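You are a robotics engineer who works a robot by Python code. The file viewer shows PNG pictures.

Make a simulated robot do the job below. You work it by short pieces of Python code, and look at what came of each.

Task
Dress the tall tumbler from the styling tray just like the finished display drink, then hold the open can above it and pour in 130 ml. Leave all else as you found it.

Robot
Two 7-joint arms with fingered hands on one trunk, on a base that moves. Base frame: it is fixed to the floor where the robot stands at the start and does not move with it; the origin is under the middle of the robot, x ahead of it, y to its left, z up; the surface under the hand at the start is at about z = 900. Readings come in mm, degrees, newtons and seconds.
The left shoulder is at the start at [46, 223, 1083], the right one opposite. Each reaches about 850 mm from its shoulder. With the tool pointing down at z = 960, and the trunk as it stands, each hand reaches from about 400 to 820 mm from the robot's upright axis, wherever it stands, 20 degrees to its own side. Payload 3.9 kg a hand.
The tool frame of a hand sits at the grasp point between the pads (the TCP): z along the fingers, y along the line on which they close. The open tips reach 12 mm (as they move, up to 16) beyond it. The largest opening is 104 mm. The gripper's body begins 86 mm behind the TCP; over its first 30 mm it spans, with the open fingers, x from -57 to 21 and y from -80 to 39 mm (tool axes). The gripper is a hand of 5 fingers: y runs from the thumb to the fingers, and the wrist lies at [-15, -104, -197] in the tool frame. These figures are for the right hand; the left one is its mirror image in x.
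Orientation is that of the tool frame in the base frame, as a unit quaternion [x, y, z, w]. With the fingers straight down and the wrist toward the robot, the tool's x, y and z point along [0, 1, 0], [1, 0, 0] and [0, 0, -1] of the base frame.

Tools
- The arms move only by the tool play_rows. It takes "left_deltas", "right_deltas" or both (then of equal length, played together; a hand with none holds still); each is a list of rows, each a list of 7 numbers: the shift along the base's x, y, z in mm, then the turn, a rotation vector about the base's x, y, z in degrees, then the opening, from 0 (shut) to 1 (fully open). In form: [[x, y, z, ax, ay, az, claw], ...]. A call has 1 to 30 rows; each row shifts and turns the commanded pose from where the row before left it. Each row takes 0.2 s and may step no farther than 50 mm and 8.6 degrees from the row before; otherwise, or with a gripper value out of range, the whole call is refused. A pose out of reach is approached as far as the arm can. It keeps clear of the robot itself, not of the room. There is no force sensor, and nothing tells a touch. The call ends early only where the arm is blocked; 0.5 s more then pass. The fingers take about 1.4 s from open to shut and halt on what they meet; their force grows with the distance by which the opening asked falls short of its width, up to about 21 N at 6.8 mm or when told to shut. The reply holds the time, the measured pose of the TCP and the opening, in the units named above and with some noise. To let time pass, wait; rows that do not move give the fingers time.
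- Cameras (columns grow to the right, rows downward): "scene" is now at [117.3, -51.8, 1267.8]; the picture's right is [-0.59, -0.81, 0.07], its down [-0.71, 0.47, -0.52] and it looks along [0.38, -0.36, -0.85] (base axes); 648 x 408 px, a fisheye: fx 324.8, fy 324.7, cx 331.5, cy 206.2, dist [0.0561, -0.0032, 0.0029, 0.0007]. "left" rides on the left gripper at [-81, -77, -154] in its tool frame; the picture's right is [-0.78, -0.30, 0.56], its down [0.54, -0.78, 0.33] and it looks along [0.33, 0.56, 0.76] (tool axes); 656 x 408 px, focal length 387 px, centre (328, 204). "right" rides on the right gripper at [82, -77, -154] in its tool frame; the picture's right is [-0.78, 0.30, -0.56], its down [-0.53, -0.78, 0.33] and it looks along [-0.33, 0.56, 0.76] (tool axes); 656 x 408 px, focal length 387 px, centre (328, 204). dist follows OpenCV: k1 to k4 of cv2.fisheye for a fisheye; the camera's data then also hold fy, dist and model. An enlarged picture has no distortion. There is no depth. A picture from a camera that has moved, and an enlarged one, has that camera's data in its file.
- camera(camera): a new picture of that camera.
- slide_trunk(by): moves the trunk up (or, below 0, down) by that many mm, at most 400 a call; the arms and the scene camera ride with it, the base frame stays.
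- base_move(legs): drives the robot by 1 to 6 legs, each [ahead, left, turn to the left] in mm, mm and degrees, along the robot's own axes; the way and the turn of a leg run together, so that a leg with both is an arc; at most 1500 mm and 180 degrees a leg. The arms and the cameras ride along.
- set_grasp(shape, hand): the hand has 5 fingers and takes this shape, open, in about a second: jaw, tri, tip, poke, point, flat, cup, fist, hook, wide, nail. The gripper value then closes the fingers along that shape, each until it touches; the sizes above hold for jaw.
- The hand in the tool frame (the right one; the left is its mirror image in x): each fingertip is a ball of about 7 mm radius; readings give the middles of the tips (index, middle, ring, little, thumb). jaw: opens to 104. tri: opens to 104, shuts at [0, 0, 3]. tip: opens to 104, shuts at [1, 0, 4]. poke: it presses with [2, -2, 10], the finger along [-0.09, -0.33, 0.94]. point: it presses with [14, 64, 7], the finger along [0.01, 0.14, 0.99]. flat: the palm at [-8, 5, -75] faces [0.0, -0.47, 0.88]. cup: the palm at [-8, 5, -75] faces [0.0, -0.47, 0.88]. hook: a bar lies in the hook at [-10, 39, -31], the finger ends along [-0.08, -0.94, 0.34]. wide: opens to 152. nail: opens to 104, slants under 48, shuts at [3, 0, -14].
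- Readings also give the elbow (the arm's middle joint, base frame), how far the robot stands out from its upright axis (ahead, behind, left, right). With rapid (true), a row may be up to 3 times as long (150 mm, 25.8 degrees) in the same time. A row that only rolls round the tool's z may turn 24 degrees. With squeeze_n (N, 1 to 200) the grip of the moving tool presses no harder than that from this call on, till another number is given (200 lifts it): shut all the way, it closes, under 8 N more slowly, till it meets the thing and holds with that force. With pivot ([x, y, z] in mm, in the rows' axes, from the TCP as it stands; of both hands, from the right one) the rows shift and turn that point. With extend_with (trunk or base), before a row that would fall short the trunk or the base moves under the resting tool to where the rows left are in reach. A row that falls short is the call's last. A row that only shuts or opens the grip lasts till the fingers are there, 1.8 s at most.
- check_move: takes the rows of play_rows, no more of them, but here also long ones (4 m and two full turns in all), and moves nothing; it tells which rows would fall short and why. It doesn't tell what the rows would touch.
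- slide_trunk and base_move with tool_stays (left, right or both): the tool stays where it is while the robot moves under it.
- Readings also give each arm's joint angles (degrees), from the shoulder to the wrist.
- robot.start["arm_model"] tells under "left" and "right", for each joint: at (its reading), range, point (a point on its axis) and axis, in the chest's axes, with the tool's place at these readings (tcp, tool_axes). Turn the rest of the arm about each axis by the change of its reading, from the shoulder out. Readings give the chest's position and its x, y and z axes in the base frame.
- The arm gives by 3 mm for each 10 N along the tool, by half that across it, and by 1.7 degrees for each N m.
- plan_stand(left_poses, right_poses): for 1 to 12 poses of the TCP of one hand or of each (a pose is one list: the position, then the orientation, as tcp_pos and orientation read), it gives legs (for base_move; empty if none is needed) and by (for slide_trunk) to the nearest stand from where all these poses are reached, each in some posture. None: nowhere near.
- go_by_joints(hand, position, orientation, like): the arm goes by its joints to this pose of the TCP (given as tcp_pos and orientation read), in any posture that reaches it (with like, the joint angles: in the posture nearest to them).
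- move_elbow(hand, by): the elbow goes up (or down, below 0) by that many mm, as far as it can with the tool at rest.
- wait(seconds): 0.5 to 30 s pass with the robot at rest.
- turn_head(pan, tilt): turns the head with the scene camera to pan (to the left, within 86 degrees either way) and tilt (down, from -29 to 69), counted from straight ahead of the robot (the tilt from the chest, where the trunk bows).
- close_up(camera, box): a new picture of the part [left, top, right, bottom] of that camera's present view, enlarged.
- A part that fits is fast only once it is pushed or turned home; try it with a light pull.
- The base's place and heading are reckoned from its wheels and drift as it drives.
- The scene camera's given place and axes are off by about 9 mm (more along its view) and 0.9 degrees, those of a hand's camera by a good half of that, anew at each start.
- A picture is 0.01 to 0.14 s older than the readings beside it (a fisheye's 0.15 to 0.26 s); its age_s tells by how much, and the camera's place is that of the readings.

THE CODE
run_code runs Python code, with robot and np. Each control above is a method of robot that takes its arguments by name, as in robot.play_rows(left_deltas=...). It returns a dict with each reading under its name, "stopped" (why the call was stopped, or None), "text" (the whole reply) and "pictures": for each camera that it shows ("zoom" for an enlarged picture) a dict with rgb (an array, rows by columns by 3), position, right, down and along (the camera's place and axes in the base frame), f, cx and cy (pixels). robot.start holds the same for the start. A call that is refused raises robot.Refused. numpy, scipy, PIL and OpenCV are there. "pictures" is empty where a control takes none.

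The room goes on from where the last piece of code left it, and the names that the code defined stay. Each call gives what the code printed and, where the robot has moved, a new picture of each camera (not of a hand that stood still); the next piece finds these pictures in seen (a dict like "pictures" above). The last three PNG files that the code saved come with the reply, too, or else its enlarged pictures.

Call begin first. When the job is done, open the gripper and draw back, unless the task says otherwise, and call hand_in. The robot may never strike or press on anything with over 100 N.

Request:
begin()

```text
The code runs in /workdir/runs/start0.
t: 0.0
left_tcp_pos: [430.2, -75.4, 1091.6]
left_orientation: [0.706, 0.708, -0.001, 0.0]
left_grip_width: 103.6
left_shape: jaw
left_fingertips: [[-5.9, 58.4, 3.4], [11.1, 59.4, 4.6], [28.2, 60.1, -0.4], [42.0, 57.0, -19.3], [0.8, -59.1, 1.5]]
left_joint angles: [114.8, 4.1, -69.5, 97.5, 72.1, -110.4, 86.8]
left_elbow: [356.2, 229.0, 1187.1]
right_tcp_pos: [332.5, -499.1, 1088.6]
right_orientation: [0.708, 0.707, 0.0, -0.001]
right_grip_width: 103.8
right_shape: jaw
right_fingertips: [[5.9, 57.6, 3.2], [-11.1, 58.9, 4.2], [-28.9, 58.7, -0.6], [-43.2, 57.0, -18.4], [0.0, -59.0, 2.1]]
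right_joint angles: [27.1, 75.6, 39.7, 109.5, 83.4, -115.0, 11.0]
right_elbow: [83.9, -542.8, 1021.4]
trunk travel left (down, up): [-204.0, 188.0]
robot x, y, heading: [-1.1, 1.0, -0.1]
stands out: [507.0, 413.0, 287.0, 609.0]
chest position: [8.0, -2.7, 1088.1]
chest axes: [[0.9919, 0.0003, -0.127], [0.0, 1.0, 0.0025], [0.127, -0.0025, 0.9919]]
head pan, tilt: [-36.4, 52.9]
at 0 s; pictures: scene, right, left
```

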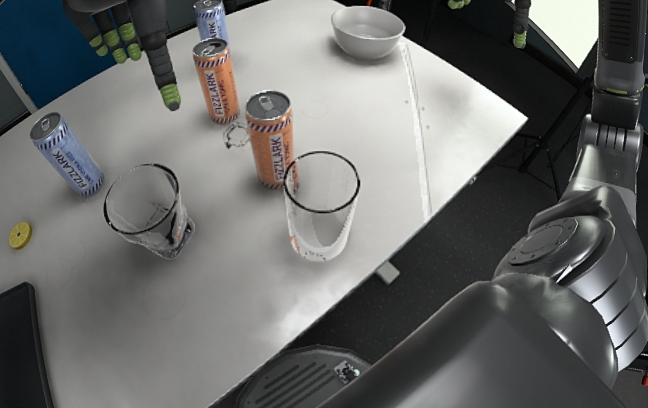

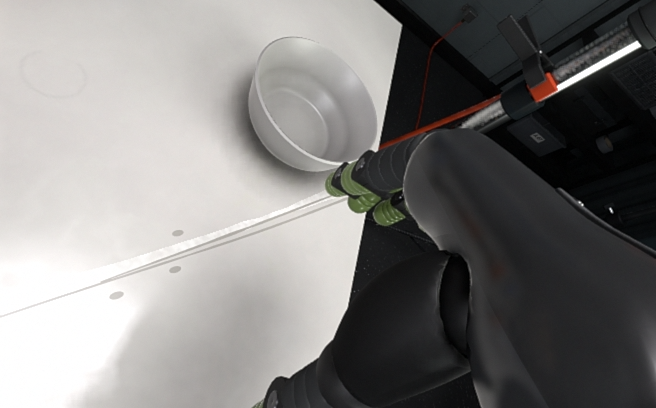

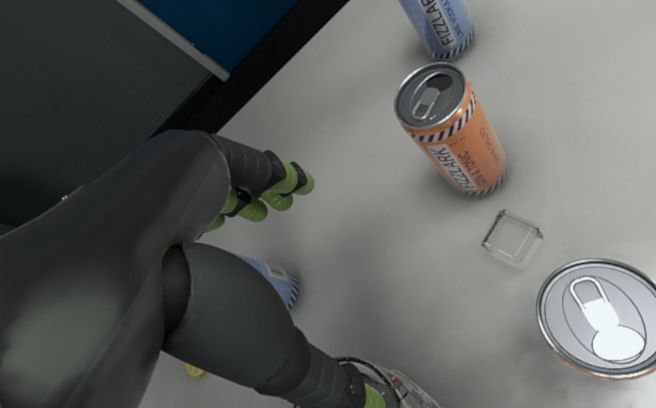

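```python
from PIL import Image
import json
print(robot.start.keys())
print(robot.start['arm_model'])
def save(p,name,s=1):
    im=Image.fromarray(p['rgb'])
    if s!=1: im=im.resize((int(im.width*s),int(im.height*s)),Image.LANCZOS)
    im.save(name)
P={}
for i,(pan,tilt) in enumerate([(0,45),(35,45)]):
    r=robot.turn_head(pan=pan,tilt=tilt)
    print(r['text'])
    p=robot.camera(camera='scene')['pictures']['scene']
    P['s%d'%i]=p
    save(p,'s%d.png'%i,2)
print({k:v for k,v in p.items() if k!='rgb'})
```

```text
dict_keys(['stopped', 'text', 't', 'left_tcp_pos', 'left_orientation', 'left_grip_width', 'left_shape', 'left_fingertips', 'left_joint angles', 'left_elbow', 'right_tcp_pos', 'right_orientation', 'right_grip_width', 'right_shape', 'right_fingertips', 'right_joint angles', 'right_elbow', 'trunk travel left (down, up)', 'robot x, y, heading', 'stands out', 'chest position', 'chest axes', 'head pan, tilt', 'pictures', 'arm_model'])
{'left': {'at': [114.81, 4.07, -69.47, 97.54, 72.06, -110.41, 86.78], 'range': [[-66.0, 170.0], [-23.0, 147.0], [-147.0, 147.0], [2.0, 144.0], [-164.0, 164.0], [-115.0, 115.0], [-172.0, 172.0]], 'point': [[39.1, 156.3, 0.1], [39.1, 225.8, 0.0], [128.1, 232.8, 41.2], [333.9, 230.6, 144.2], [331.7, 139.1, 181.6], [289.5, -53.0, 241.3], [327.9, -53.2, 201.9]], 'axis': [[-0.0003, -1.0, 0.0025], [-0.4203, 0.0024, 0.9074], [-0.9051, -0.0718, -0.4191], [0.4161, -0.352, -0.8384], [0.2053, 0.9346, -0.2904], [-0.7145, -0.0596, -0.697], [-0.6984, 0.0026, 0.7157]], 'slides': [False, False, False, False, False, False, False], 'tcp': [418.2, -68.7, 59.0], 'tool_axes': [[-0.0006, 1.0, -0.0043], [0.9919, 0.0011, 0.127], [0.127, -0.0042, -0.9919]]}, 'right': {'at': [27.05, 75.6, 39.74, 109.5, 83.43, -115.02, 10.96], 'range': [[-66.0, 170.0], [-23.0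, 147.0], [-147.0, 147.0], [2.0, 144.0], [-164.0, 164.0], [-115.0, 115.0], [-172.0, 172.0]], 'point': [[39.0, -150.8, 0.9], [39.0, -220.3, 1.1], [50.1, -315.6, -20.4], [84.0, -541.0, -52.6], [121.9, -543.3, 38.6], [192.1, -507.2, 228.5], [230.6, -507.4, 189.1]], 'axis': [[-0.0003, -1.0, 0.0025], [-0.8902, -0.0008, -0.4555], [0.113, -0.9692, -0.219], [-0.9085, -0.19, 0.3722], [0.3415, 0.1757, 0.9233], [0.1354, -0.9813, 0.1367], [0.6984, -0.0033, -0.7157]], 'slides': [False, False, False, False, False, False, False], 'tcp': [320.8, -493.0, 46.1], 'tool_axes': [[0.0007, 1.0, -0.004], [0.9919, -0.0002, 0.127], [0.127, -0.004, -0.9919]]}}
t: 1.4
left_tcp_pos: [430.3, -75.0, 1091.5]
left_orientation: [0.706, 0.708, -0.001, -0.002]
left_grip_width: 103.6
left_shape: jaw
left_fingertips: [[-5.9, 58.4, 3.4], [11.1, 59.4, 4.6], [28.2, 60.1, -0.4], [42.0, 57.0, -19.3], [0.8, -59.1, 1.5]]
left_joint angles: [114.8, 4.1, -69.5, 97.5, 72.1, -110.4, 86.7]
left_elbow: [356.2, 229.0, 1187.1]
right_tcp_pos: [332.2, -498.9, 1088.9]
right_orientation: [0.708, 0.707, 0.0, -0.001]
right_grip_width: 103.8
right_shape: jaw
right_fingertips: [[5.9, 57.6, 3.2], [-11.1, 58.9, 4.2], [-28.9, 58.7, -0.6], [-43.2, 57.0, -18.4], [0.0, -59.0, 2.1]]
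right_joint angles: [27.1, 75.7, 39.7, 109.5, 83.6, -115.1, 11.0]
right_elbow: [83.9, -542.8, 1021.4]
trunk travel left (down, up): [-204.0, 188.0]
robot x, y, heading: [-1.1, 1.0, -0.1]
stands out: [507.0, 413.0, 287.0, 609.0]
chest position: [8.0, -2.7, 1088.1]
chest axes: [[0.9919, 0.0003, -0.127], [0.0, 1.0, 0.0025], [0.127, -0.0025, 0.9919]]
head pan, tilt: [0.0, 44.9]
t: 2.8
left_tcp_pos: [430.3, -75.1, 1091.5]
left_orientation: [0.706, 0.708, -0.001, -0.002]
left_grip_width: 103.6
left_shape: jaw
left_fingertips: [[-5.9, 58.4, 3.4], [11.1, 59.4, 4.6], [28.2, 60.1, -0.4], [42.0, 57.0, -19.3], [0.8, -59.1, 1.5]]
left_joint angles: [114.8, 4.1, -69.5, 97.5, 72.1, -110.4, 86.7]
left_elbow: [356.2, 229.0, 1187.1]
right_tcp_pos: [332.7, -499.1, 1088.5]
right_orientation: [0.708, 0.707, 0.0, -0.001]
right_grip_width: 103.8
right_shape: jaw
right_fingertips: [[5.9, 57.6, 3.2], [-11.1, 58.9, 4.2], [-28.9, 58.7, -0.6], [-43.2, 57.0, -18.4], [0.0, -59.0, 2.1]]
right_joint angles: [27.1, 75.6, 39.7, 109.4, 83.5, -115.0, 11.0]
right_elbow: [83.9, -542.8, 1021.4]
trunk travel left (down, up): [-204.0, 188.0]
robot x, y, heading: [-1.1, 1.0, -0.1]
stands out: [507.0, 413.0, 287.0, 609.0]
chest position: [8.0, -2.7, 1088.1]
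chest axes: [[0.9919, 0.0003, -0.127], [0.0, 1.0, 0.0025], [0.127, -0.0024, 0.9919]]
head pan, tilt: [34.9, 44.9]
{'position': array([ 126.9,   48.6, 1278.9]), 'right': array([ 0.5676, -0.8199, -0.0747]), 'down': array([-0.6643, -0.4025, -0.6298]), 'along': array([ 0.4863,  0.4071, -0.7731]), 'f': 324.8, 'cx': 331.5, 'cy': 206.2, 'fy': 324.7, 'dist': array([ 0.0561, -0.0032,  0.0029,  0.0007]), 'model': 'fisheye', 'age_s': 0.234}
at 3 s; pictures: scene, s0.png, s1.png
```

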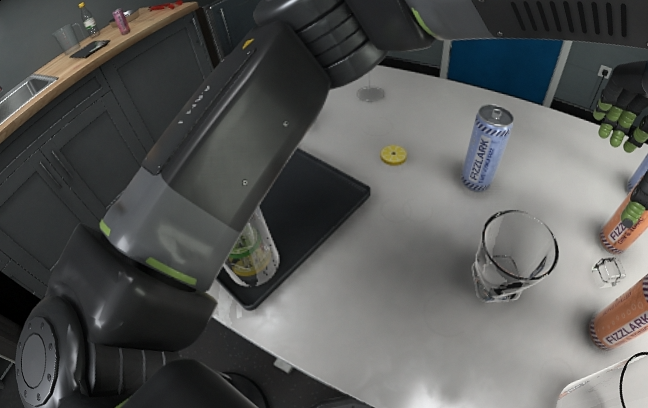

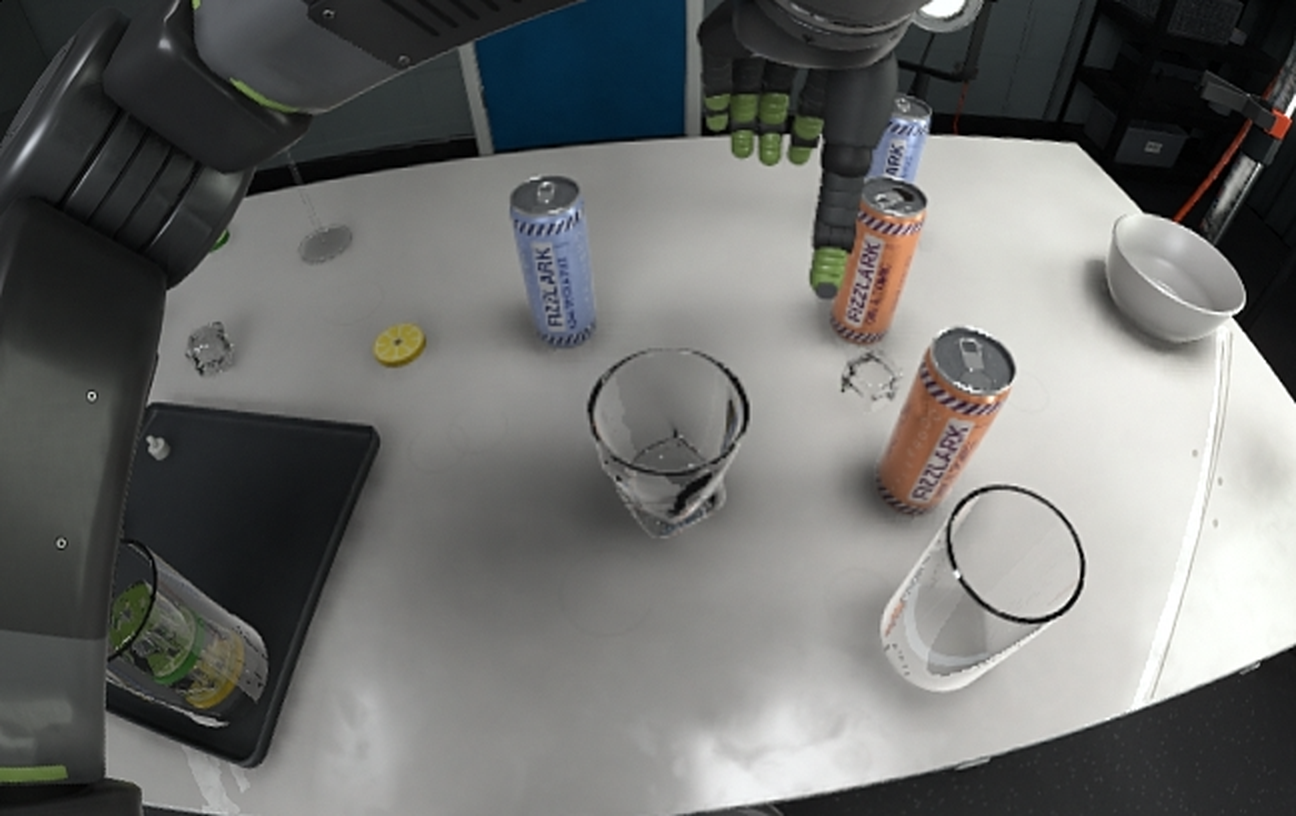

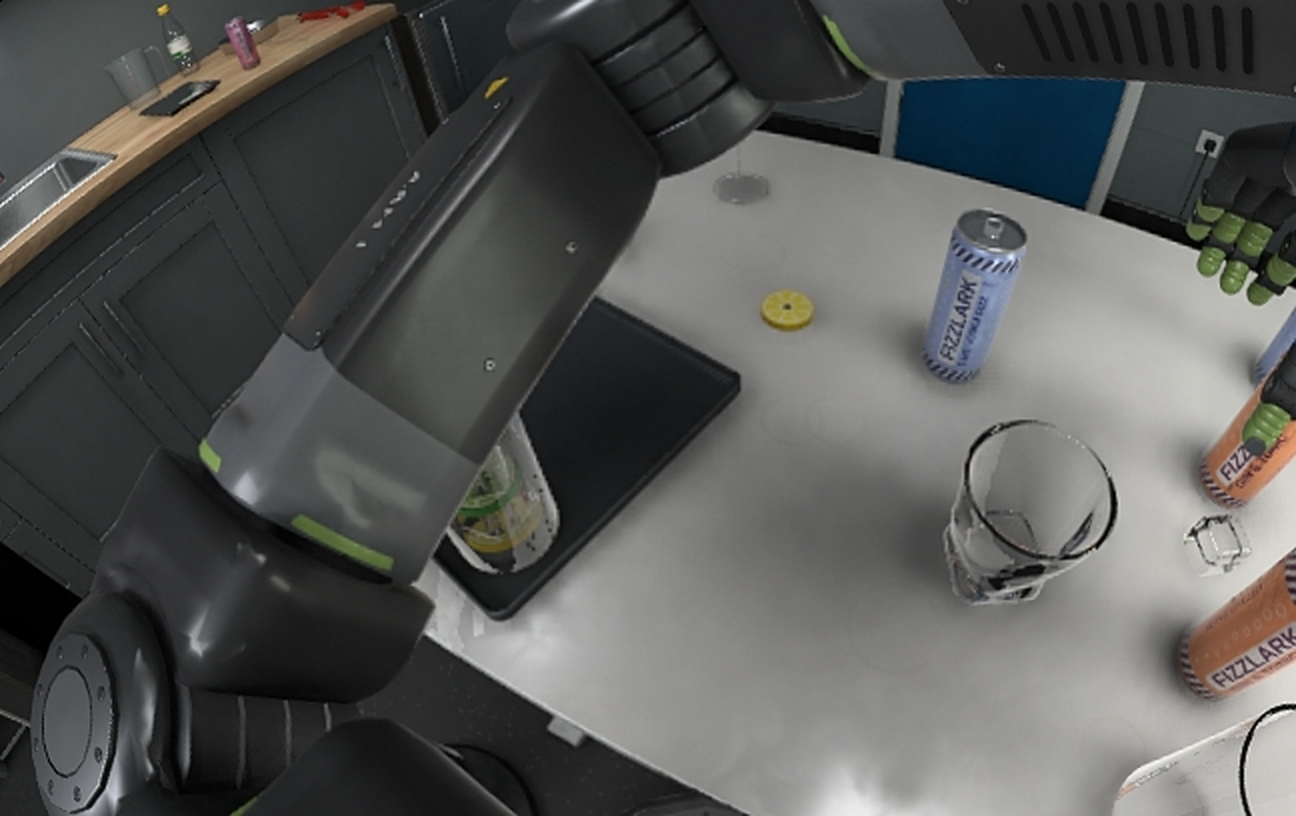

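```python
import cv2
from scipy.spatial.transform import Rotation as R
np.set_printoptions(precision=1,suppress=True,linewidth=150)
def ray(p,u,v):
    x=(u-p['cx'])/p['f']; y=(v-p['cy'])/p.get('fy',p['f'])
    if p.get('model')=='fisheye':
        td=np.hypot(x,y); k=p['dist']; t=td
        for _ in range(20):
            t=td/(1+k[0]*t**2+k[1]*t**4+k[2]*t**6+k[3]*t**8)
        s=np.sin(t)/max(td,1e-9); d=np.array([x*s,y*s,np.cos(t)])
    else:
        d=np.array([x,y,1.]); d/=np.linalg.norm(d)
    D=d[0]*np.array(p['right'])+d[1]*np.array(p['down'])+d[2]*np.array(p['along'])
    return np.array(p['position'],float),D/np.linalg.norm(D)
def onz(p,u,v,z=900):
    o,d=ray(p,u,v); return o+d*(z-o[2])/d[2]
def proj(p,X):
    X=np.atleast_2d(np.array(X,float))-p['position']
    c=np.stack([X@p['right'],X@p['down'],X@p['along']],1)
    if p.get('model')=='fisheye':
        r=np.hypot(c[:,0],c[:,1]); t=np.arctan2(r,c[:,2]); k=p['dist']
        td=t*(1+k[0]*t**2+k[1]*t**4+k[2]*t**6+k[3]*t**8)
        x=c[:,0]/np.maximum(r,1e-9)*td; y=c[:,1]/np.maximum(r,1e-9)*td
    else:
        x=c[:,0]/c[:,2]; y=c[:,1]/c[:,2]
    return np.stack([x*p['f']+p['cx'],y*p.get('fy',p['f'])+p['cy']],1).squeeze()
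def tri(obs):
    A=np.zeros((3,3)); b=np.zeros(3); rs=[]
    for p,u,v in obs:
        o,d=ray(p,u,v); M=np.eye(3)-np.outer(d,d); A+=M; b+=M@o; rs.append((o,M))
    X=np.linalg.solve(A,b)
    return X,[round(float(np.linalg.norm(M@(X-o))),1) for o,M in rs]
p=P['s0']
for n,(u,v) in dict(tumb=(940,640),short=(670,490),canO1=(915,485),canO2=(863,322),canB=(565,328),ice1=(870,385),ice2=(212,355),lemon=(400,345),wine=(326,244),disp=(220,680),trayc1=(378,428),trayc2=(255,767),trayc3=(155,405),bowl=(1165,310),lime=(218,238),white=(157,447),edge1=(400,812),edge2=(1280,655)).items():
    print(n,onz(p,u/2,v/2))
```

```text
tumb [ 256.7 -173.6  900. ]
short [368.9  -7.2 900. ]
canO1 [ 370.  -179.9  900. ]
canO2 [ 532.2 -173.   900. ]
canB [523.6  78.4 900. ]
ice1 [ 461.8 -164.2  900. ]
ice2 [503.6 415.9 900. ]
lemon [507.7 219.4 900. ]
wine [658.6 349.2 900. ]
disp [217.3 283.6 900. ]
trayc1 [420.7 214.6 900. ]
trayc2 [166.7 242.2 900. ]
trayc3 [444.8 454.8 900. ]
bowl [ 569.  -526.4  900. ]
lime [691.  510.5 900. ]
white [399.1 426.4 900. ]
edge1 [154.8 143.6 900. ]
edge2 [ 207.  -458.4  900. ]
at 3 s; pictures: none, as the robot has not moved
```

```python
S={}
def upd(r):
    global S
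    S={k:v for k,v in r.items() if k!='pictures'}
    return r
def brief(r=None,hands=('left','right')):
    r=r or S
    print('t',r['t'],'stopped',r['stopped'])
    for h in hands:
        print(h,r[h+'_tcp_pos'],r[h+'_orientation'],'w',r[h+'_grip_width'],'J',r[h+'_joint angles'],'elb',r[h+'_elbow'])
r=upd(robot.slide_trunk(by=150)); print(r['text'])
print(robot.check_move(left_deltas=[[0,200,0,0,0,0,1],[0,200,0,0,0,0,1],[0,150,0,0,0,0,1]])['text'])
```

```text
t: 5.3
left_tcp_pos: [429.9, -74.0, 1240.7]
left_orientation: [0.707, 0.707, -0.001, 0.0]
left_grip_width: 103.6
left_shape: jaw
left_fingertips: [[-5.9, 58.4, 3.4], [11.1, 59.4, 4.6], [28.2, 60.1, -0.4], [42.0, 57.0, -19.3], [0.8, -59.1, 1.5]]
left_joint angles: [98.6, 1.1, -61.9, 92.8, 59.3, -115.1, 77.4]
left_elbow: [334.8, 211.4, 1295.4]
right_tcp_pos: [331.7, -498.4, 1237.8]
right_orientation: [0.706, 0.708, -0.001, 0.001]
right_grip_width: 103.8
right_shape: jaw
right_fingertips: [[5.9, 57.6, 3.2], [-11.1, 58.9, 4.2], [-28.9, 58.7, -0.6], [-43.2, 57.0, -18.4], [0.0, -59.0, 2.1]]
right_joint angles: [28.5, 76.1, 26.2, 106.6, 80.9, -109.9, 10.5]
right_elbow: [61.2, -545.2, 1185.1]
trunk travel left (down, up): [-354.0, 38.0]
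robot x, y, heading: [-1.1, 1.0, -0.1]
stands out: [507.0, 332.0, 285.0, 610.0]
chest position: [-27.8, -3.6, 1240.3]
chest axes: [[1.0, 0.0, -0.0071], [0.0, 1.0, 0.0026], [0.0071, -0.0026, 1.0]]
head pan, tilt: [34.9, 44.9]
every row is in reach
left fingertips at the last pose, as now bent (base frame): [[488.0, 471.0, 1239.0], [489.0, 488.0, 1238.0], [490.0, 505.0, 1242.0], [487.0, 520.0, 1261.0], [371.0, 477.0, 1240.0]]
at 5 s; pictures: scene, right, left
```

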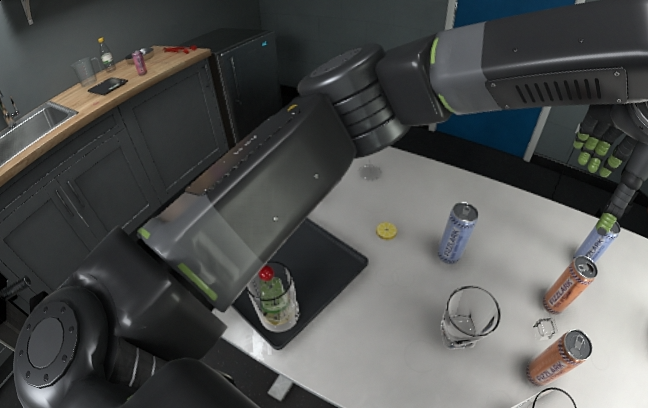

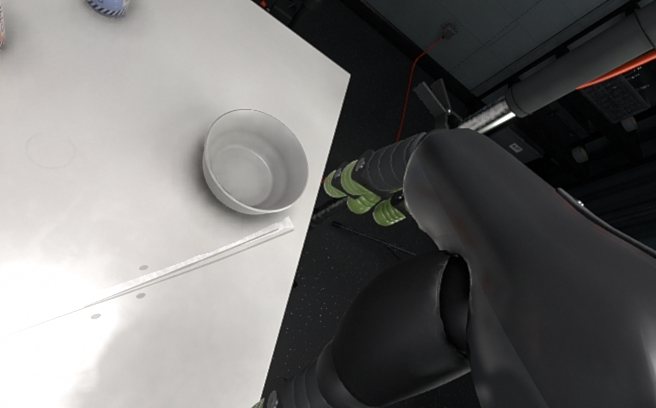

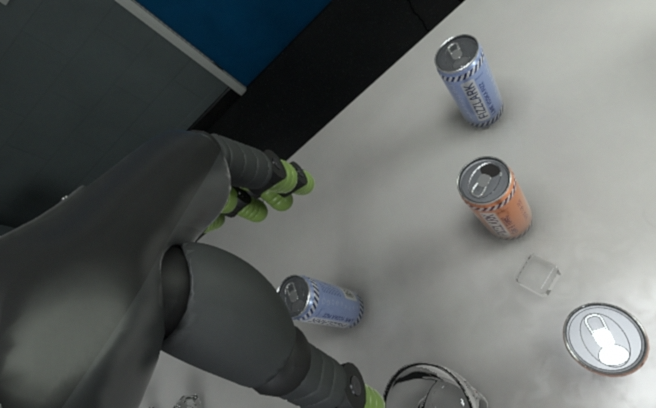

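```python
def pose(h):
    return np.array(S[h+'_tcp_pos'],float),R.from_quat(S[h+'_orientation'])
def rows_to(p0,R0,p1,R1,g,step=40,rstep=7.5,nmin=1):
    dp=np.array(p1,float)-p0; rv=(R1*R0.inv()).as_rotvec(degrees=True)
    n=int(max(nmin,np.ceil(np.linalg.norm(dp)/step),np.ceil(np.linalg.norm(rv)/rstep)))
    return [list(map(float,list(dp/n)+list(rv/n)+[g])) for _ in range(n)]
G={'left':1.0,'right':1.0}
def play(h,rows,**kw):
    r=None
    for i in range(0,len(rows),30):
        r=upd(robot.play_rows(**{h+'_deltas':rows[i:i+30]},**kw))
        if r['stopped']: print('STOPPED',r['stopped']); break
    G[h]=rows[-1][6]
    return r
def goto(h,p1,R1=None,g=None,step=40,rstep=7.5,**kw):
    p0,R0=pose(h)
    if R1 is None: R1=R0
    if g is None: g=G[h]
    return play(h,rows_to(p0,R0,p1,R1,g,step,rstep),**kw)
r=goto('left',[430,620,1240]); brief()
r=upd(robot.turn_head(pan=25,tilt=50))
p=robot.camera(camera='scene')['pictures']['scene']; P['s2']=p; save(p,'s2.png',2)
```

```text
t 10.0 stopped None
left [428.8, 625.0, 1244.1] [0.708, 0.707, 0.0, 0.002] w 103.6 J [101.3, 77.5, -61.2, 63.4, 83.8, -90.4, -15.4] elb [97.1, 536.2, 1269.3]
right [331.2, -498.6, 1239.6] [0.706, 0.708, -0.001, 0.0] w 103.8 J [28.1, 75.4, 26.8, 106.3, 80.3, -110.3, 10.0] elb [61.7, -541.6, 1184.7]
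at 11 s; pictures: scene, left, s2.png
```

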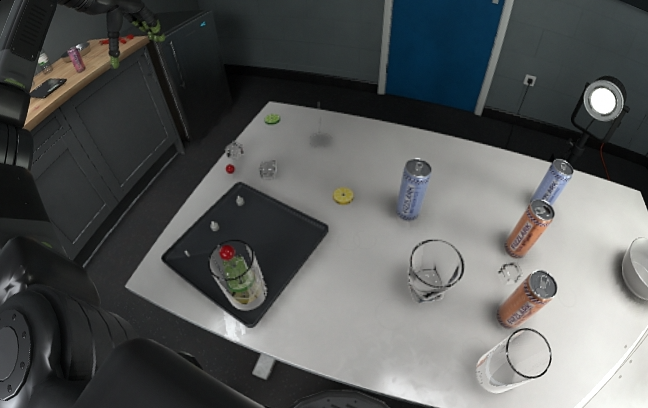

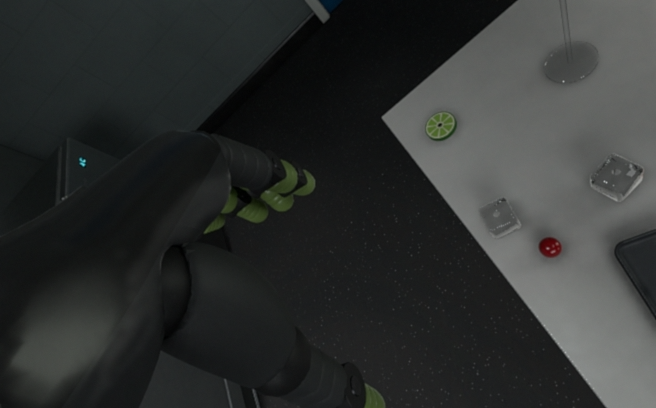

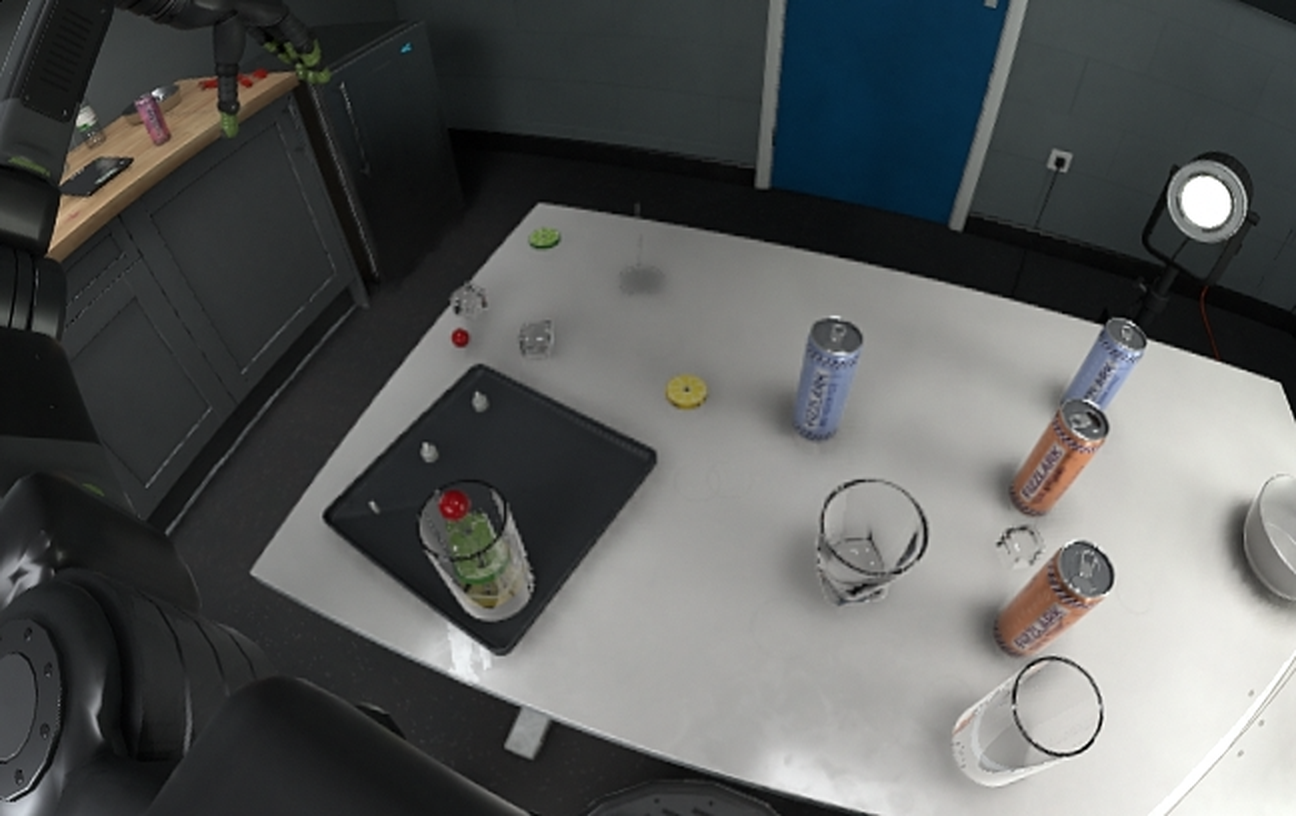

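```python
def zoom(cam,box,name=None):
    r=robot.close_up(camera=cam,box=box); p=r['pictures']['zoom']
    if name: P[name]=p; save(p,name+'.png')
    return p
p=zoom('scene',[150,170,340,335],'z1'); print(p['rgb'].shape,{k:v for k,v in p.items() if k!='rgb'})
zoom('scene',[195,230,285,320],'z2')
zoom('scene',[215,85,375,215],'z3')
```

```text
(648, 648, 3) {'position': array([  69.6,   36.5, 1438.9]), 'right': array([ 0.4, -0.9, -0. ]), 'down': array([-0.7, -0.3, -0.6]), 'along': array([ 0.6,  0.3, -0.8]), 'f': 965.0, 'cx': 621.5, 'cy': 162.4, 'age_s': 0.234}
at 11 s; pictures: z1.png, z2.png, z3.png
```

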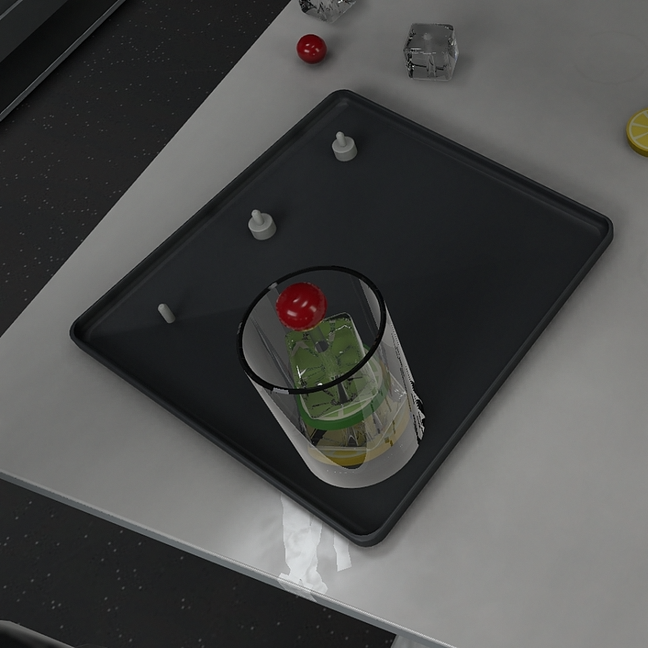

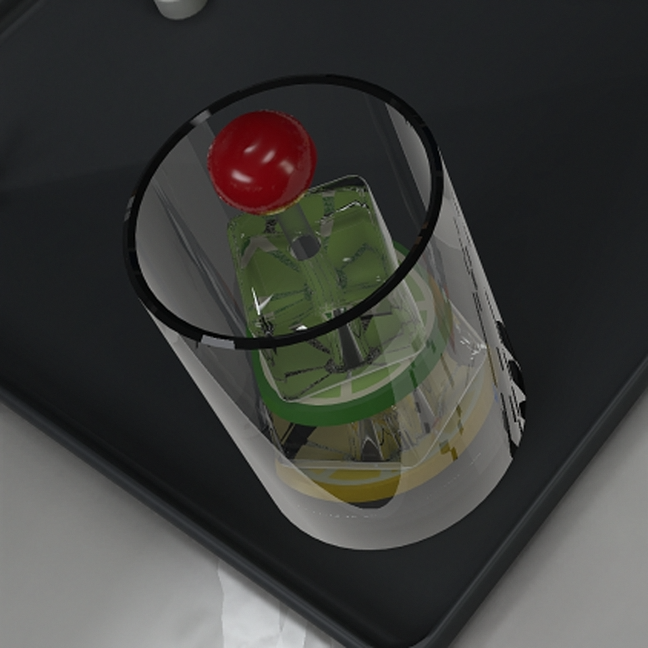

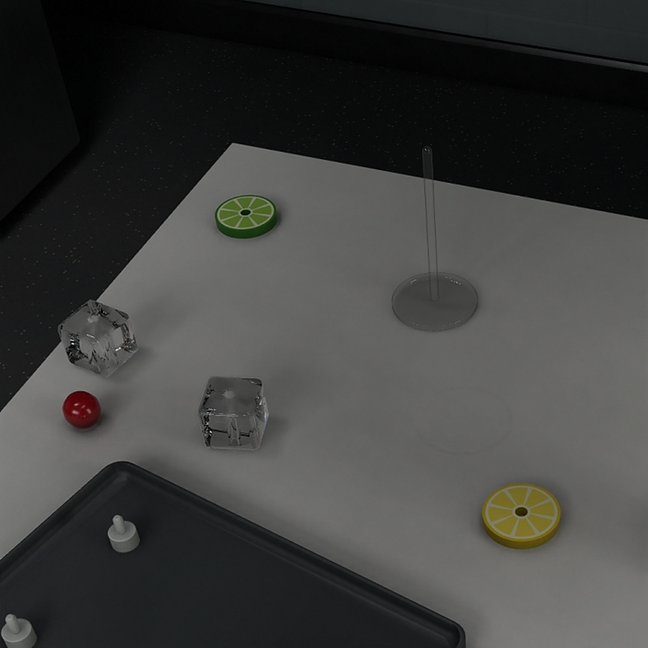

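```python
zoom('scene',[215,130,285,190],'z4')
zoom('scene',[480,240,545,300],'z5')
zoom('left',[460,130,656,280],'z6')
```

```text
at 11 s; pictures: z4.png, z5.png, z6.png
```

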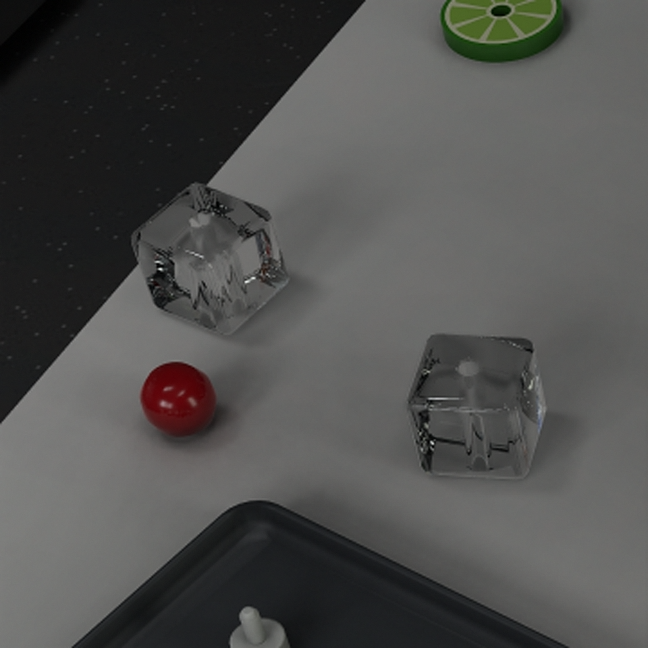

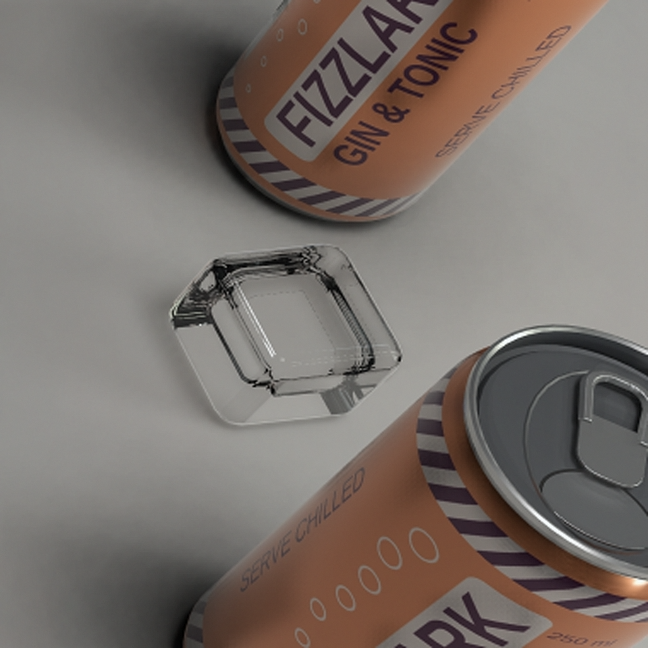

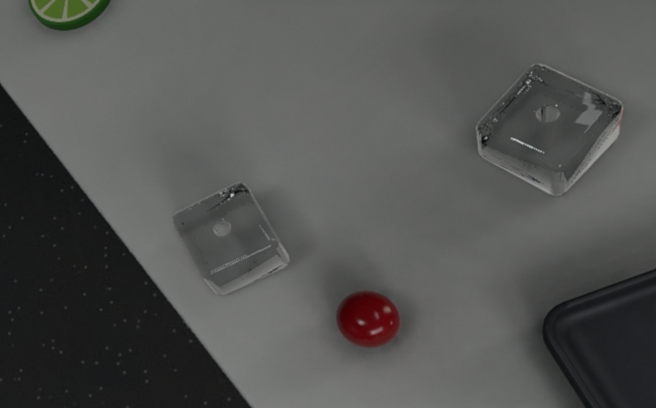

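```python
from scipy.optimize import least_squares
AM=robot.start['arm_model']
def chest(S_=None):
    S_=S_ or S
    A=np.array(S_['chest axes'],float).T; u,_,vt=np.linalg.svd(A)
    return np.array(S_['chest position'],float),u@vt
def fk(h,q,ch=None,allpts=False):
    m=AM[h]; Rm=np.eye(3); t=np.zeros(3); pts=[]
    for i in range(7):
        a=np.array(m['axis'][i]); a=a/np.linalg.norm(a); pt=np.array(m['point'][i])
        pts.append(Rm@pt+t)
        Ri=R.from_rotvec(a*np.radians(q[i]-m['at'][i])).as_matrix()
        t=t+Rm@(pt-Ri@pt); Rm=Rm@Ri
    c,C=ch or chest()
    T=np.array(m['tool_axes']).T
    pos=C@(Rm@np.array(m['tcp'])+t)+c; Ro=C@Rm@T
    if allpts: return pos,Ro,[C@x+c for x in pts]
    return pos,Ro
for h in ('left','right'):
    pos,Ro,pts=fk(h,S[h+'_joint angles'],allpts=True); print(h,pos,S[h+'_tcp_pos'],R.from_matrix(Ro).as_quat().round(3).tolist(),S[h+'_orientation'],pts[3],S[h+'_elbow'])
def ik(h,pos,Ro,q0=None,ch=None,w=0.02):
    if isinstance(Ro,R): Ro=Ro.as_matrix()
    rg=np.array(AM[h]['range']); q0=np.array(q0 if q0 is not None else S[h+'_joint angles'],float)
    q0=np.clip(q0,rg[:,0]+1,rg[:,1]-1); mid=rg.mean(1); half=(rg[:,1]-rg[:,0])/2
    def f(q):
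        p_,R_=fk(h,q,ch); return np.r_[p_-pos,R.from_matrix(R_@Ro.T).as_rotvec(degrees=True)*4,((q-mid)/half)**3*1.0,(q-q0)*w*0.1]
    s=least_squares(f,q0,bounds=(rg[:,0],rg[:,1]),max_nfev=60)
    return s.x,np.linalg.norm(s.fun[:3]),np.linalg.norm(s.fun[3:6])/4
zoom('scene',[510,150,590,230],'z7')
zoom('scene',[390,145,450,205],'z8')
zoom('scene',[460,290,580,408],'z9')
```

```text
left [ 429.4  626.  1242.9] [428.8, 624.9, 1244.1] [0.707, 0.707, -0.001, 0.003] [0.708, 0.707, 0.0, 0.002] [  96.3  541.1 1267.2] [97.1, 536.2, 1269.3]
right [ 331.6 -495.6 1242. ] [331.2, -498.7, 1239.6] [0.707, 0.707, -0.001, 0.001] [0.706, 0.708, -0.001, 0.0] [  61.6 -540.6 1187.2] [62.3, -542.4, 1185.1]
at 11 s; pictures: z7.png, z8.png, z9.png
```

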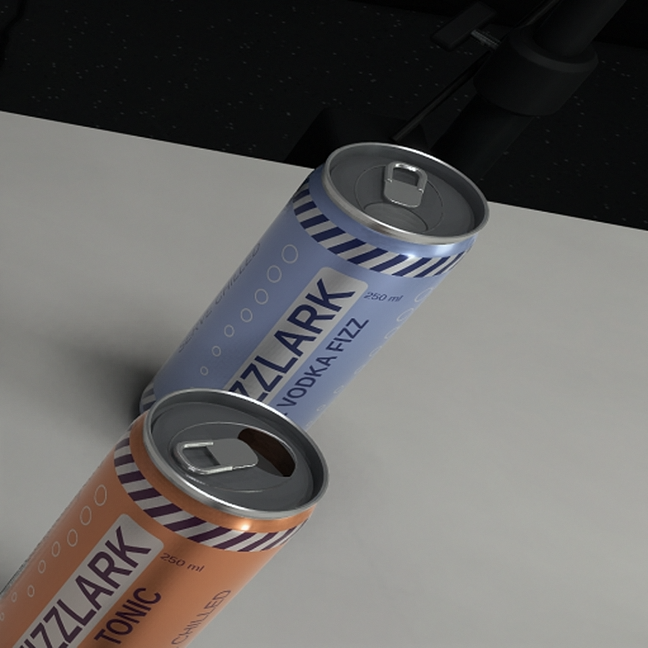

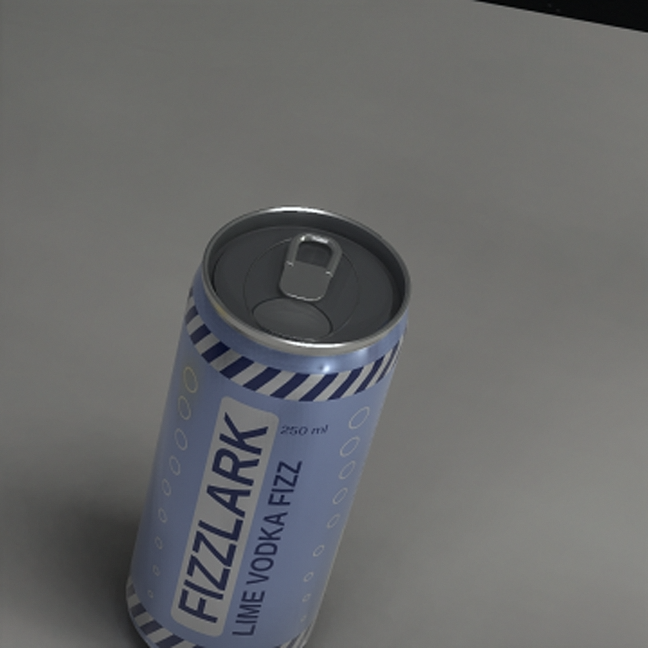

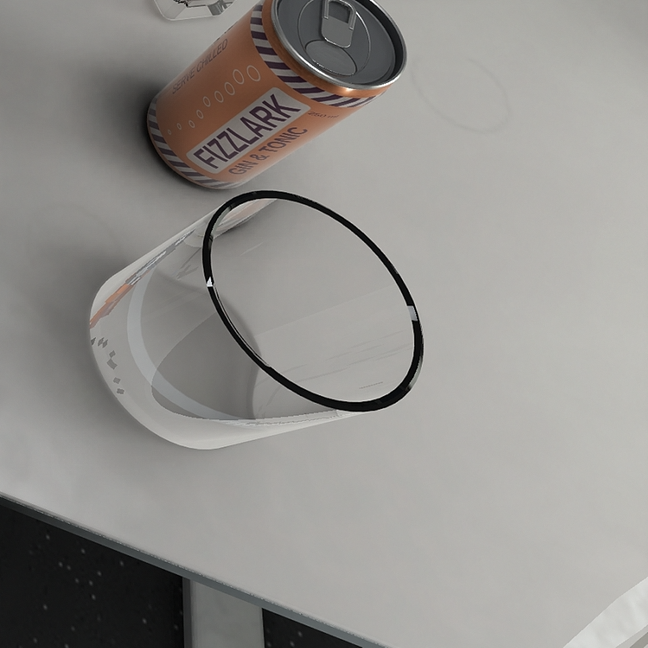

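```python
def camtool(h,p,S_=None):
    S_=S_ or S
    t=np.array(S_[h+'_tcp_pos']); Rt=R.from_quat(S_[h+'_orientation']).as_matrix()
    Rc=np.stack([p['right'],p['down'],p['along']],1)
    return Rt.T@(p['position']-t),Rt.T@Rc
CT={}
for h in ('left','right'):
    ts=[];Rs=[]
    for i in range(4):
        r=robot.camera(camera=h); 
        if i==0: print(list(r.keys()))
        t_,R_=camtool(h,r['pictures'][h],r if h+'_tcp_pos' in r else None); ts.append(t_);Rs.append(R_)
    print(np.array(ts)); CT[h]=(np.mean(ts,0),R.from_matrix(Rs).mean().as_matrix())
    print(CT[h][0].round(2).tolist(),CT[h][1].round(4).tolist())
print({k:(v.tolist() if hasattr(v,'tolist') else v) for k,v in r['pictures'][h].items() if k!='rgb'})
def campose(h,eye,target,roll):
    a=np.array(target,float)-eye; a/=np.linalg.norm(a)
    rt=np.cross(a,[0,0,1.]); 
    if np.linalg.norm(rt)<1e-3: rt=np.array([0,-1.,0])
    rt/=np.linalg.norm(rt); dn=np.cross(a,rt)
    Rc=np.stack([rt,dn,a],1)@R.from_euler('z',roll,degrees=True).as_matrix()
    Rt=Rc@CT[h][1].T
    return np.array(eye)-Rt@CT[h][0],R.from_matrix(Rt)
for az in (60,90,110):
  for roll in range(-180,180,45):
    tg=np.array([225,285,970.]); el=np.radians(18); d=380
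    eye=tg+d*np.array([np.cos(el)*np.cos(np.radians(az)),np.cos(el)*np.sin(np.radians(az)),np.sin(el)])
    pos,Rt=campose('left',eye,tg,roll); q,e1,e2=ik('left',pos,Rt)
    print(az,roll,pos,'wrist',pos+Rt.apply([15,-104,-197]),q,round(e1),round(e2))
```

```text
['stopped', 'text', 'taken', 'pictures']
[[ -82.6  -75.6 -152.5]
 [ -82.6  -75.6 -152.5]
 [ -82.6  -75.6 -152.5]
 [ -82.6  -75.6 -152.5]]
[-82.64, -75.55, -152.48] [[-0.777, 0.5332, 0.3346], [-0.2957, -0.7785, 0.5537], [0.5557, 0.3313, 0.7626]]
['stopped', 'text', 'taken', 'pictures']
[[  83.7  -78.7 -152.9]
 [  83.7  -78.7 -152.9]
 [  83.7  -78.7 -152.9]
 [  83.7  -78.7 -152.9]]
[83.71, -78.68, -152.91] [[-0.7771, -0.5323, -0.3357], [0.2931, -0.7782, 0.5555], [-0.5569, 0.3333, 0.7608]]
{'position': [252.5, -415.0, 1392.5], 'right': [0.2961, -0.7755, 0.5575], 'down': [-0.7771, -0.535, -0.3314], 'along': [0.5554, -0.3352, -0.7611], 'f': 387.1, 'cx': 328.0, 'cy': 204.0, 'age_s': 0.041}
60 -180 [ 310.3  436.3 1064. ] wrist [ 324.8  642.2 1149.2] [  44.6   86.5  -58.1   73.1  145.6 -105.2   91.7] 0 0
60 -135 [ 290.6  451.9 1052.8] wrist [ 324.5  671.8 1070.7] [  31.9   76.5  -47.8   57.4  151.3 -115.    44.4] 0 0
60 -90 [ 286.7  463.4 1028.3] wrist [ 376.6  666.4 1005. ] [  57.3   72.6  -88.5   53.5  164.  -115.    -6.4] 29 8
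60 -45 [ 300.7  464.1 1004.7] wrist [450.4 629.1 990.7] [  79.    65.5 -117.5   55.2  164.  -115.   -56.9] 51 15
60 0 [324.5 453.6 996. ] wrist [ 502.8  581.8 1036.1] [  98.    53.6 -146.7   56.7  164.  -115.  -112.7] 42 14
60 45 [ 344.1  438.1 1007.2] wrist [ 503.1  552.2 1114.7] [ 104.6   52.4 -147.    58.   158.  -115.  -154.1] 20 7
60 90 [ 348.1  426.6 1031.8] wrist [ 451.   557.6 1180.4] [  90.4   71.1 -100.1   72.2  135.9 -115.  -172. ] 14 5
60 135 [ 334.   425.9 1055.3] wrist [ 377.2  594.9 1194.7] [  83.    81.2  -89.9   75.6  136.2 -110.4  141.4] 0 0
90 -180 [ 223.2  458.7 1064. ] wrist [ 132.8  644.2 1149.2] [  93.3  119.4 -107.6   97.4  147.4  -86.   102.9] 0 0
90 -135 [ 198.4  462.3 1052.8] wrist [ 117.8  669.8 1070.7] [ 115.9  121.4 -128.3   86.   150.9  -94.3   55.6] 0 0
90 -90 [ 189.2  470.3 1028.3] wrist [ 165.5  691.1 1005. ] [ 122.   110.3 -147.    73.7  164.  -102.2    1.8] 14 3
90 -45 [ 201.   477.9 1004.7] wrist [248.1 695.7 990.7] [  -5.8   76.   -20.8   59.   164.  -115.   -44.4] 11 3
90 0 [226.8 480.8 996. ] wrist [ 317.2  681.  1036.1] [  62.9   80.6  -97.2   60.4  164.  -115.   -94.3] 14 4
90 45 [ 251.6  477.1 1007.2] wrist [ 332.2  655.4 1114.7] [  85.2   82.3 -109.9   65.4  153.6 -115.  -131.9] 0 0
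90 90 [ 260.8  469.2 1031.8] wrist [ 284.5  634.1 1180.4] [  73.    95.7  -85.8   83.8  143.9 -104.  -164.8] 0 0
90 135 [ 249.   461.5 1055.3] wrist [ 201.9  629.5 1194.7] [ -26.8   55.5   55.7  103.   119.7 -115.  -172. ] 21 7
110 -180 [ 163.9  447.6 1064. ] wrist [  15.5  591.  1149.2] [  86.7  141.  -107.3  113.9  149.1  -71.5  105.5] 0 0
110 -135 [ 139.4  442.5 1052.8] wrist [  -7.4  609.9 1070.7] [  99.2  141.4 -121.1  103.5  155.3  -78.1   53.1] 0 0
110 -90 [ 128.   446.9 1028.3] wrist [  30.2  646.3 1005. ] [ 119.3  136.5 -132.    87.3  154.7  -94.6   11.5] 0 0
110 -45 [ 136.5  458.1 1004.7] wrist [106.3 678.9 990.7] [ 136.8  128.  -141.9   74.   151.5 -109.6  -28.5] 0 0
110 0 [159.8 469.6 996. ] wrist [ 176.2  688.6 1036.1] [ 118.   104.5 -147.    72.8  164.  -107.3  -87.1] 2 0
110 45 [ 184.3  474.7 1007.2] wrist [ 199.1  669.8 1114.7] [  83.3  103.6 -108.8   82.7  157.3 -101.  -125.6] 0 0
110 90 [ 195.6  470.3 1031.8] wrist [ 161.5  633.4 1180.4] [ 102.4  117.7 -106.3   99.   139.3  -97.2 -149.5] 0 0
110 135 [ 187.2  459.1 1055.3] wrist [  85.4  600.8 1194.7] [ 138.8  139.5 -106.2  111.9  119.2 -111.6 -172. ] 0 0
at 11 s; pictures: none, as the robot has not moved
```

```python
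def chk(h,p1,R1,g=1,n=6):
    p0,R0=pose(h); dp=(np.array(p1)-p0)/n; rv=(R1*R0.inv()).as_rotvec(degrees=True)/n
    t=robot.check_move(**{h+'_deltas':[list(map(float,list(dp)+list(rv)+[g]))]*n})['text']; print(t[:700]); return t
tg=np.array([225,285,970.]); el=np.radians(20); d=400; az=np.radians(85)
eye=tg+d*np.array([np.cos(el)*np.cos(az),np.cos(el)*np.sin(az),np.sin(el)])
pos,Rt=campose('left',eye,tg,180); print(pos,Rt.as_matrix().round(2).tolist(), ik('left',pos,Rt))
print((Rt*pose('left')[1].inv()).as_rotvec(degrees=True))
chk('left',pos+[0,40,60],Rt,n=10)
```

```text
[ 239.7  473.5 1076.9] [[-0.82, -0.32, 0.48], [-0.43, -0.23, -0.88], [0.39, -0.92, 0.05]] (array([  88.6,  113.1, -102. ,   91. ,  148.2,  -90.7,  100.4]), np.float64(0.001159386811069567), np.float64(0.0008619974569104268))
[-85.1  76.8 102.6]
left hand would fall short: row 7, 8, 9, 10 (row 7: joint 6 at its end (1 is at the shoulder); short by 10.0 mm and 6.0 degrees; another posture of the arm reaches the last pose; with extend_with the robot looks for a place from which the rows are in reach)
left fingertips at the last pose, as now bent (base frame): [[229.0, 497.0, 1080.0], [215.0, 489.0, 1086.0], [199.0, 485.0, 1091.0], [178.0, 496.0, 1099.0], [260.0, 523.0, 1190.0]]
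at 11 s; pictures: scene
```

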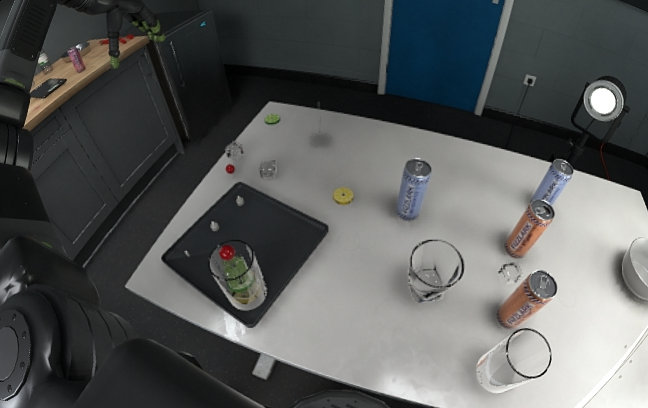

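```python
def gbj(h,pos,Rt,like=None):
    kw={} if like is None else {'like':[float(x) for x in like]}
    r=upd(robot.go_by_joints(hand=h,position=[float(x) for x in pos],orientation=[float(x) for x in Rt.as_quat()],**kw))
    if r['stopped']: print('STOPPED',r['stopped'])
    return r
p1=pos+[0,40,150]; q,e1,e2=ik('left',p1,Rt); print(q,e1,e2)
gbj('left',p1,Rt,q); brief(hands=['left'])
chk('left',pos,Rt)
```

```text
[  75.9  111.1  -68.7   80.   153.7 -108.7  115.6] 0.003556646429040674 0.0013142730075007935
STOPPED stopped (left hand): the arm was blocked; the commanded pose is now the measured one
t 13.7 stopped stopped (left hand): the arm was blocked; the commanded pose is now the measured one
left [288.4, 527.0, 1205.7] [0.015, 0.754, -0.642, 0.141] w 103.6 J [82.9, 102.1, -67.4, 75.4, 135.6, -103.3, 79.6] elb [-38.0, 547.6, 1250.3]
every row is in reach
left fingertips at the last pose, as now bent (base frame): [[229.0, 460.0, 1022.0], [215.0, 451.0, 1028.0], [199.0, 447.0, 1033.0], [178.0, 458.0, 1041.0], [260.0, 484.0, 1132.0]]
at 14 s; pictures: scene, left
```

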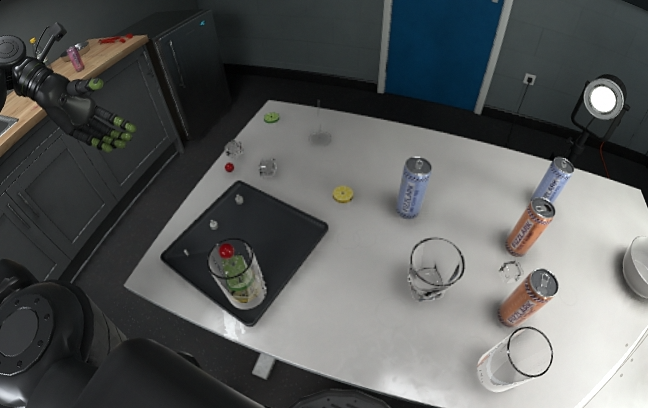

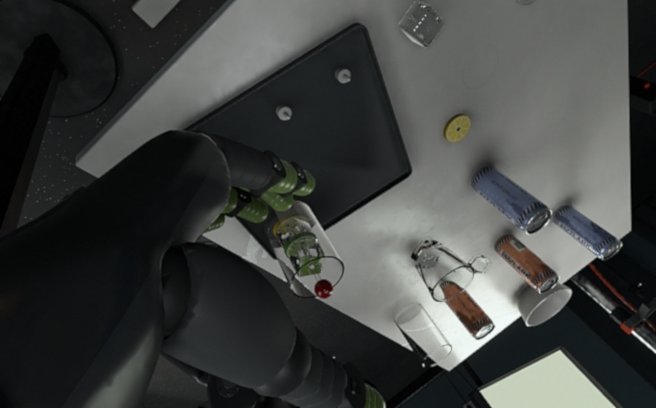

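```python
save(seen['left'],'l0.png',2); P['l0']=seen['left']
print(S['text'])
for i,(pan,tilt) in enumerate([(85,15),(85,55)]):
    r=upd(robot.turn_head(pan=pan,tilt=tilt))
    p=robot.camera(camera='scene')['pictures']['scene']; P['t%d'%i]=p; save(p,'t%d.png'%i,2)
```

```text
t: 13.7
left_tcp_pos: [288.4, 527.0, 1205.7]
left_orientation: [0.015, 0.754, -0.642, 0.141]
left_grip_width: 103.6
left_shape: jaw
left_fingertips: [[-5.9, 58.4, 3.4], [11.1, 59.4, 4.6], [28.2, 60.1, -0.4], [42.0, 57.0, -19.3], [0.8, -59.1, 1.5]]
left_joint angles: [82.9, 102.1, -67.4, 75.4, 135.6, -103.3, 79.6]
left_elbow: [-38.0, 547.6, 1250.3]
right_tcp_pos: [331.1, -498.3, 1239.8]
right_orientation: [0.706, 0.708, -0.001, 0.001]
right_grip_width: 103.8
right_shape: jaw
right_fingertips: [[5.9, 57.6, 3.2], [-11.1, 58.9, 4.2], [-28.9, 58.7, -0.6], [-43.2, 57.0, -18.4], [0.0, -59.0, 2.1]]
right_joint angles: [28.7, 76.3, 26.1, 105.9, 81.1, -109.9, 10.2]
right_elbow: [62.8, -542.5, 1189.5]
trunk travel left (down, up): [-352.0, 39.0]
robot x, y, heading: [-1.0, 1.0, -0.1]
stands out: [408.0, 333.0, 758.0, 606.0]
chest position: [-27.9, 0.2, 1237.4]
chest axes: [[1.0, -0.0001, -0.0064], [0.0001, 1.0, -0.0007], [0.0064, 0.0007, 1.0]]
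head pan, tilt: [25.0, 50.0]
stopped (left hand): the arm was blocked; the commanded pose is now the measured one
at 17 s; pictures: scene, l0.png, t0.png, t1.png
```

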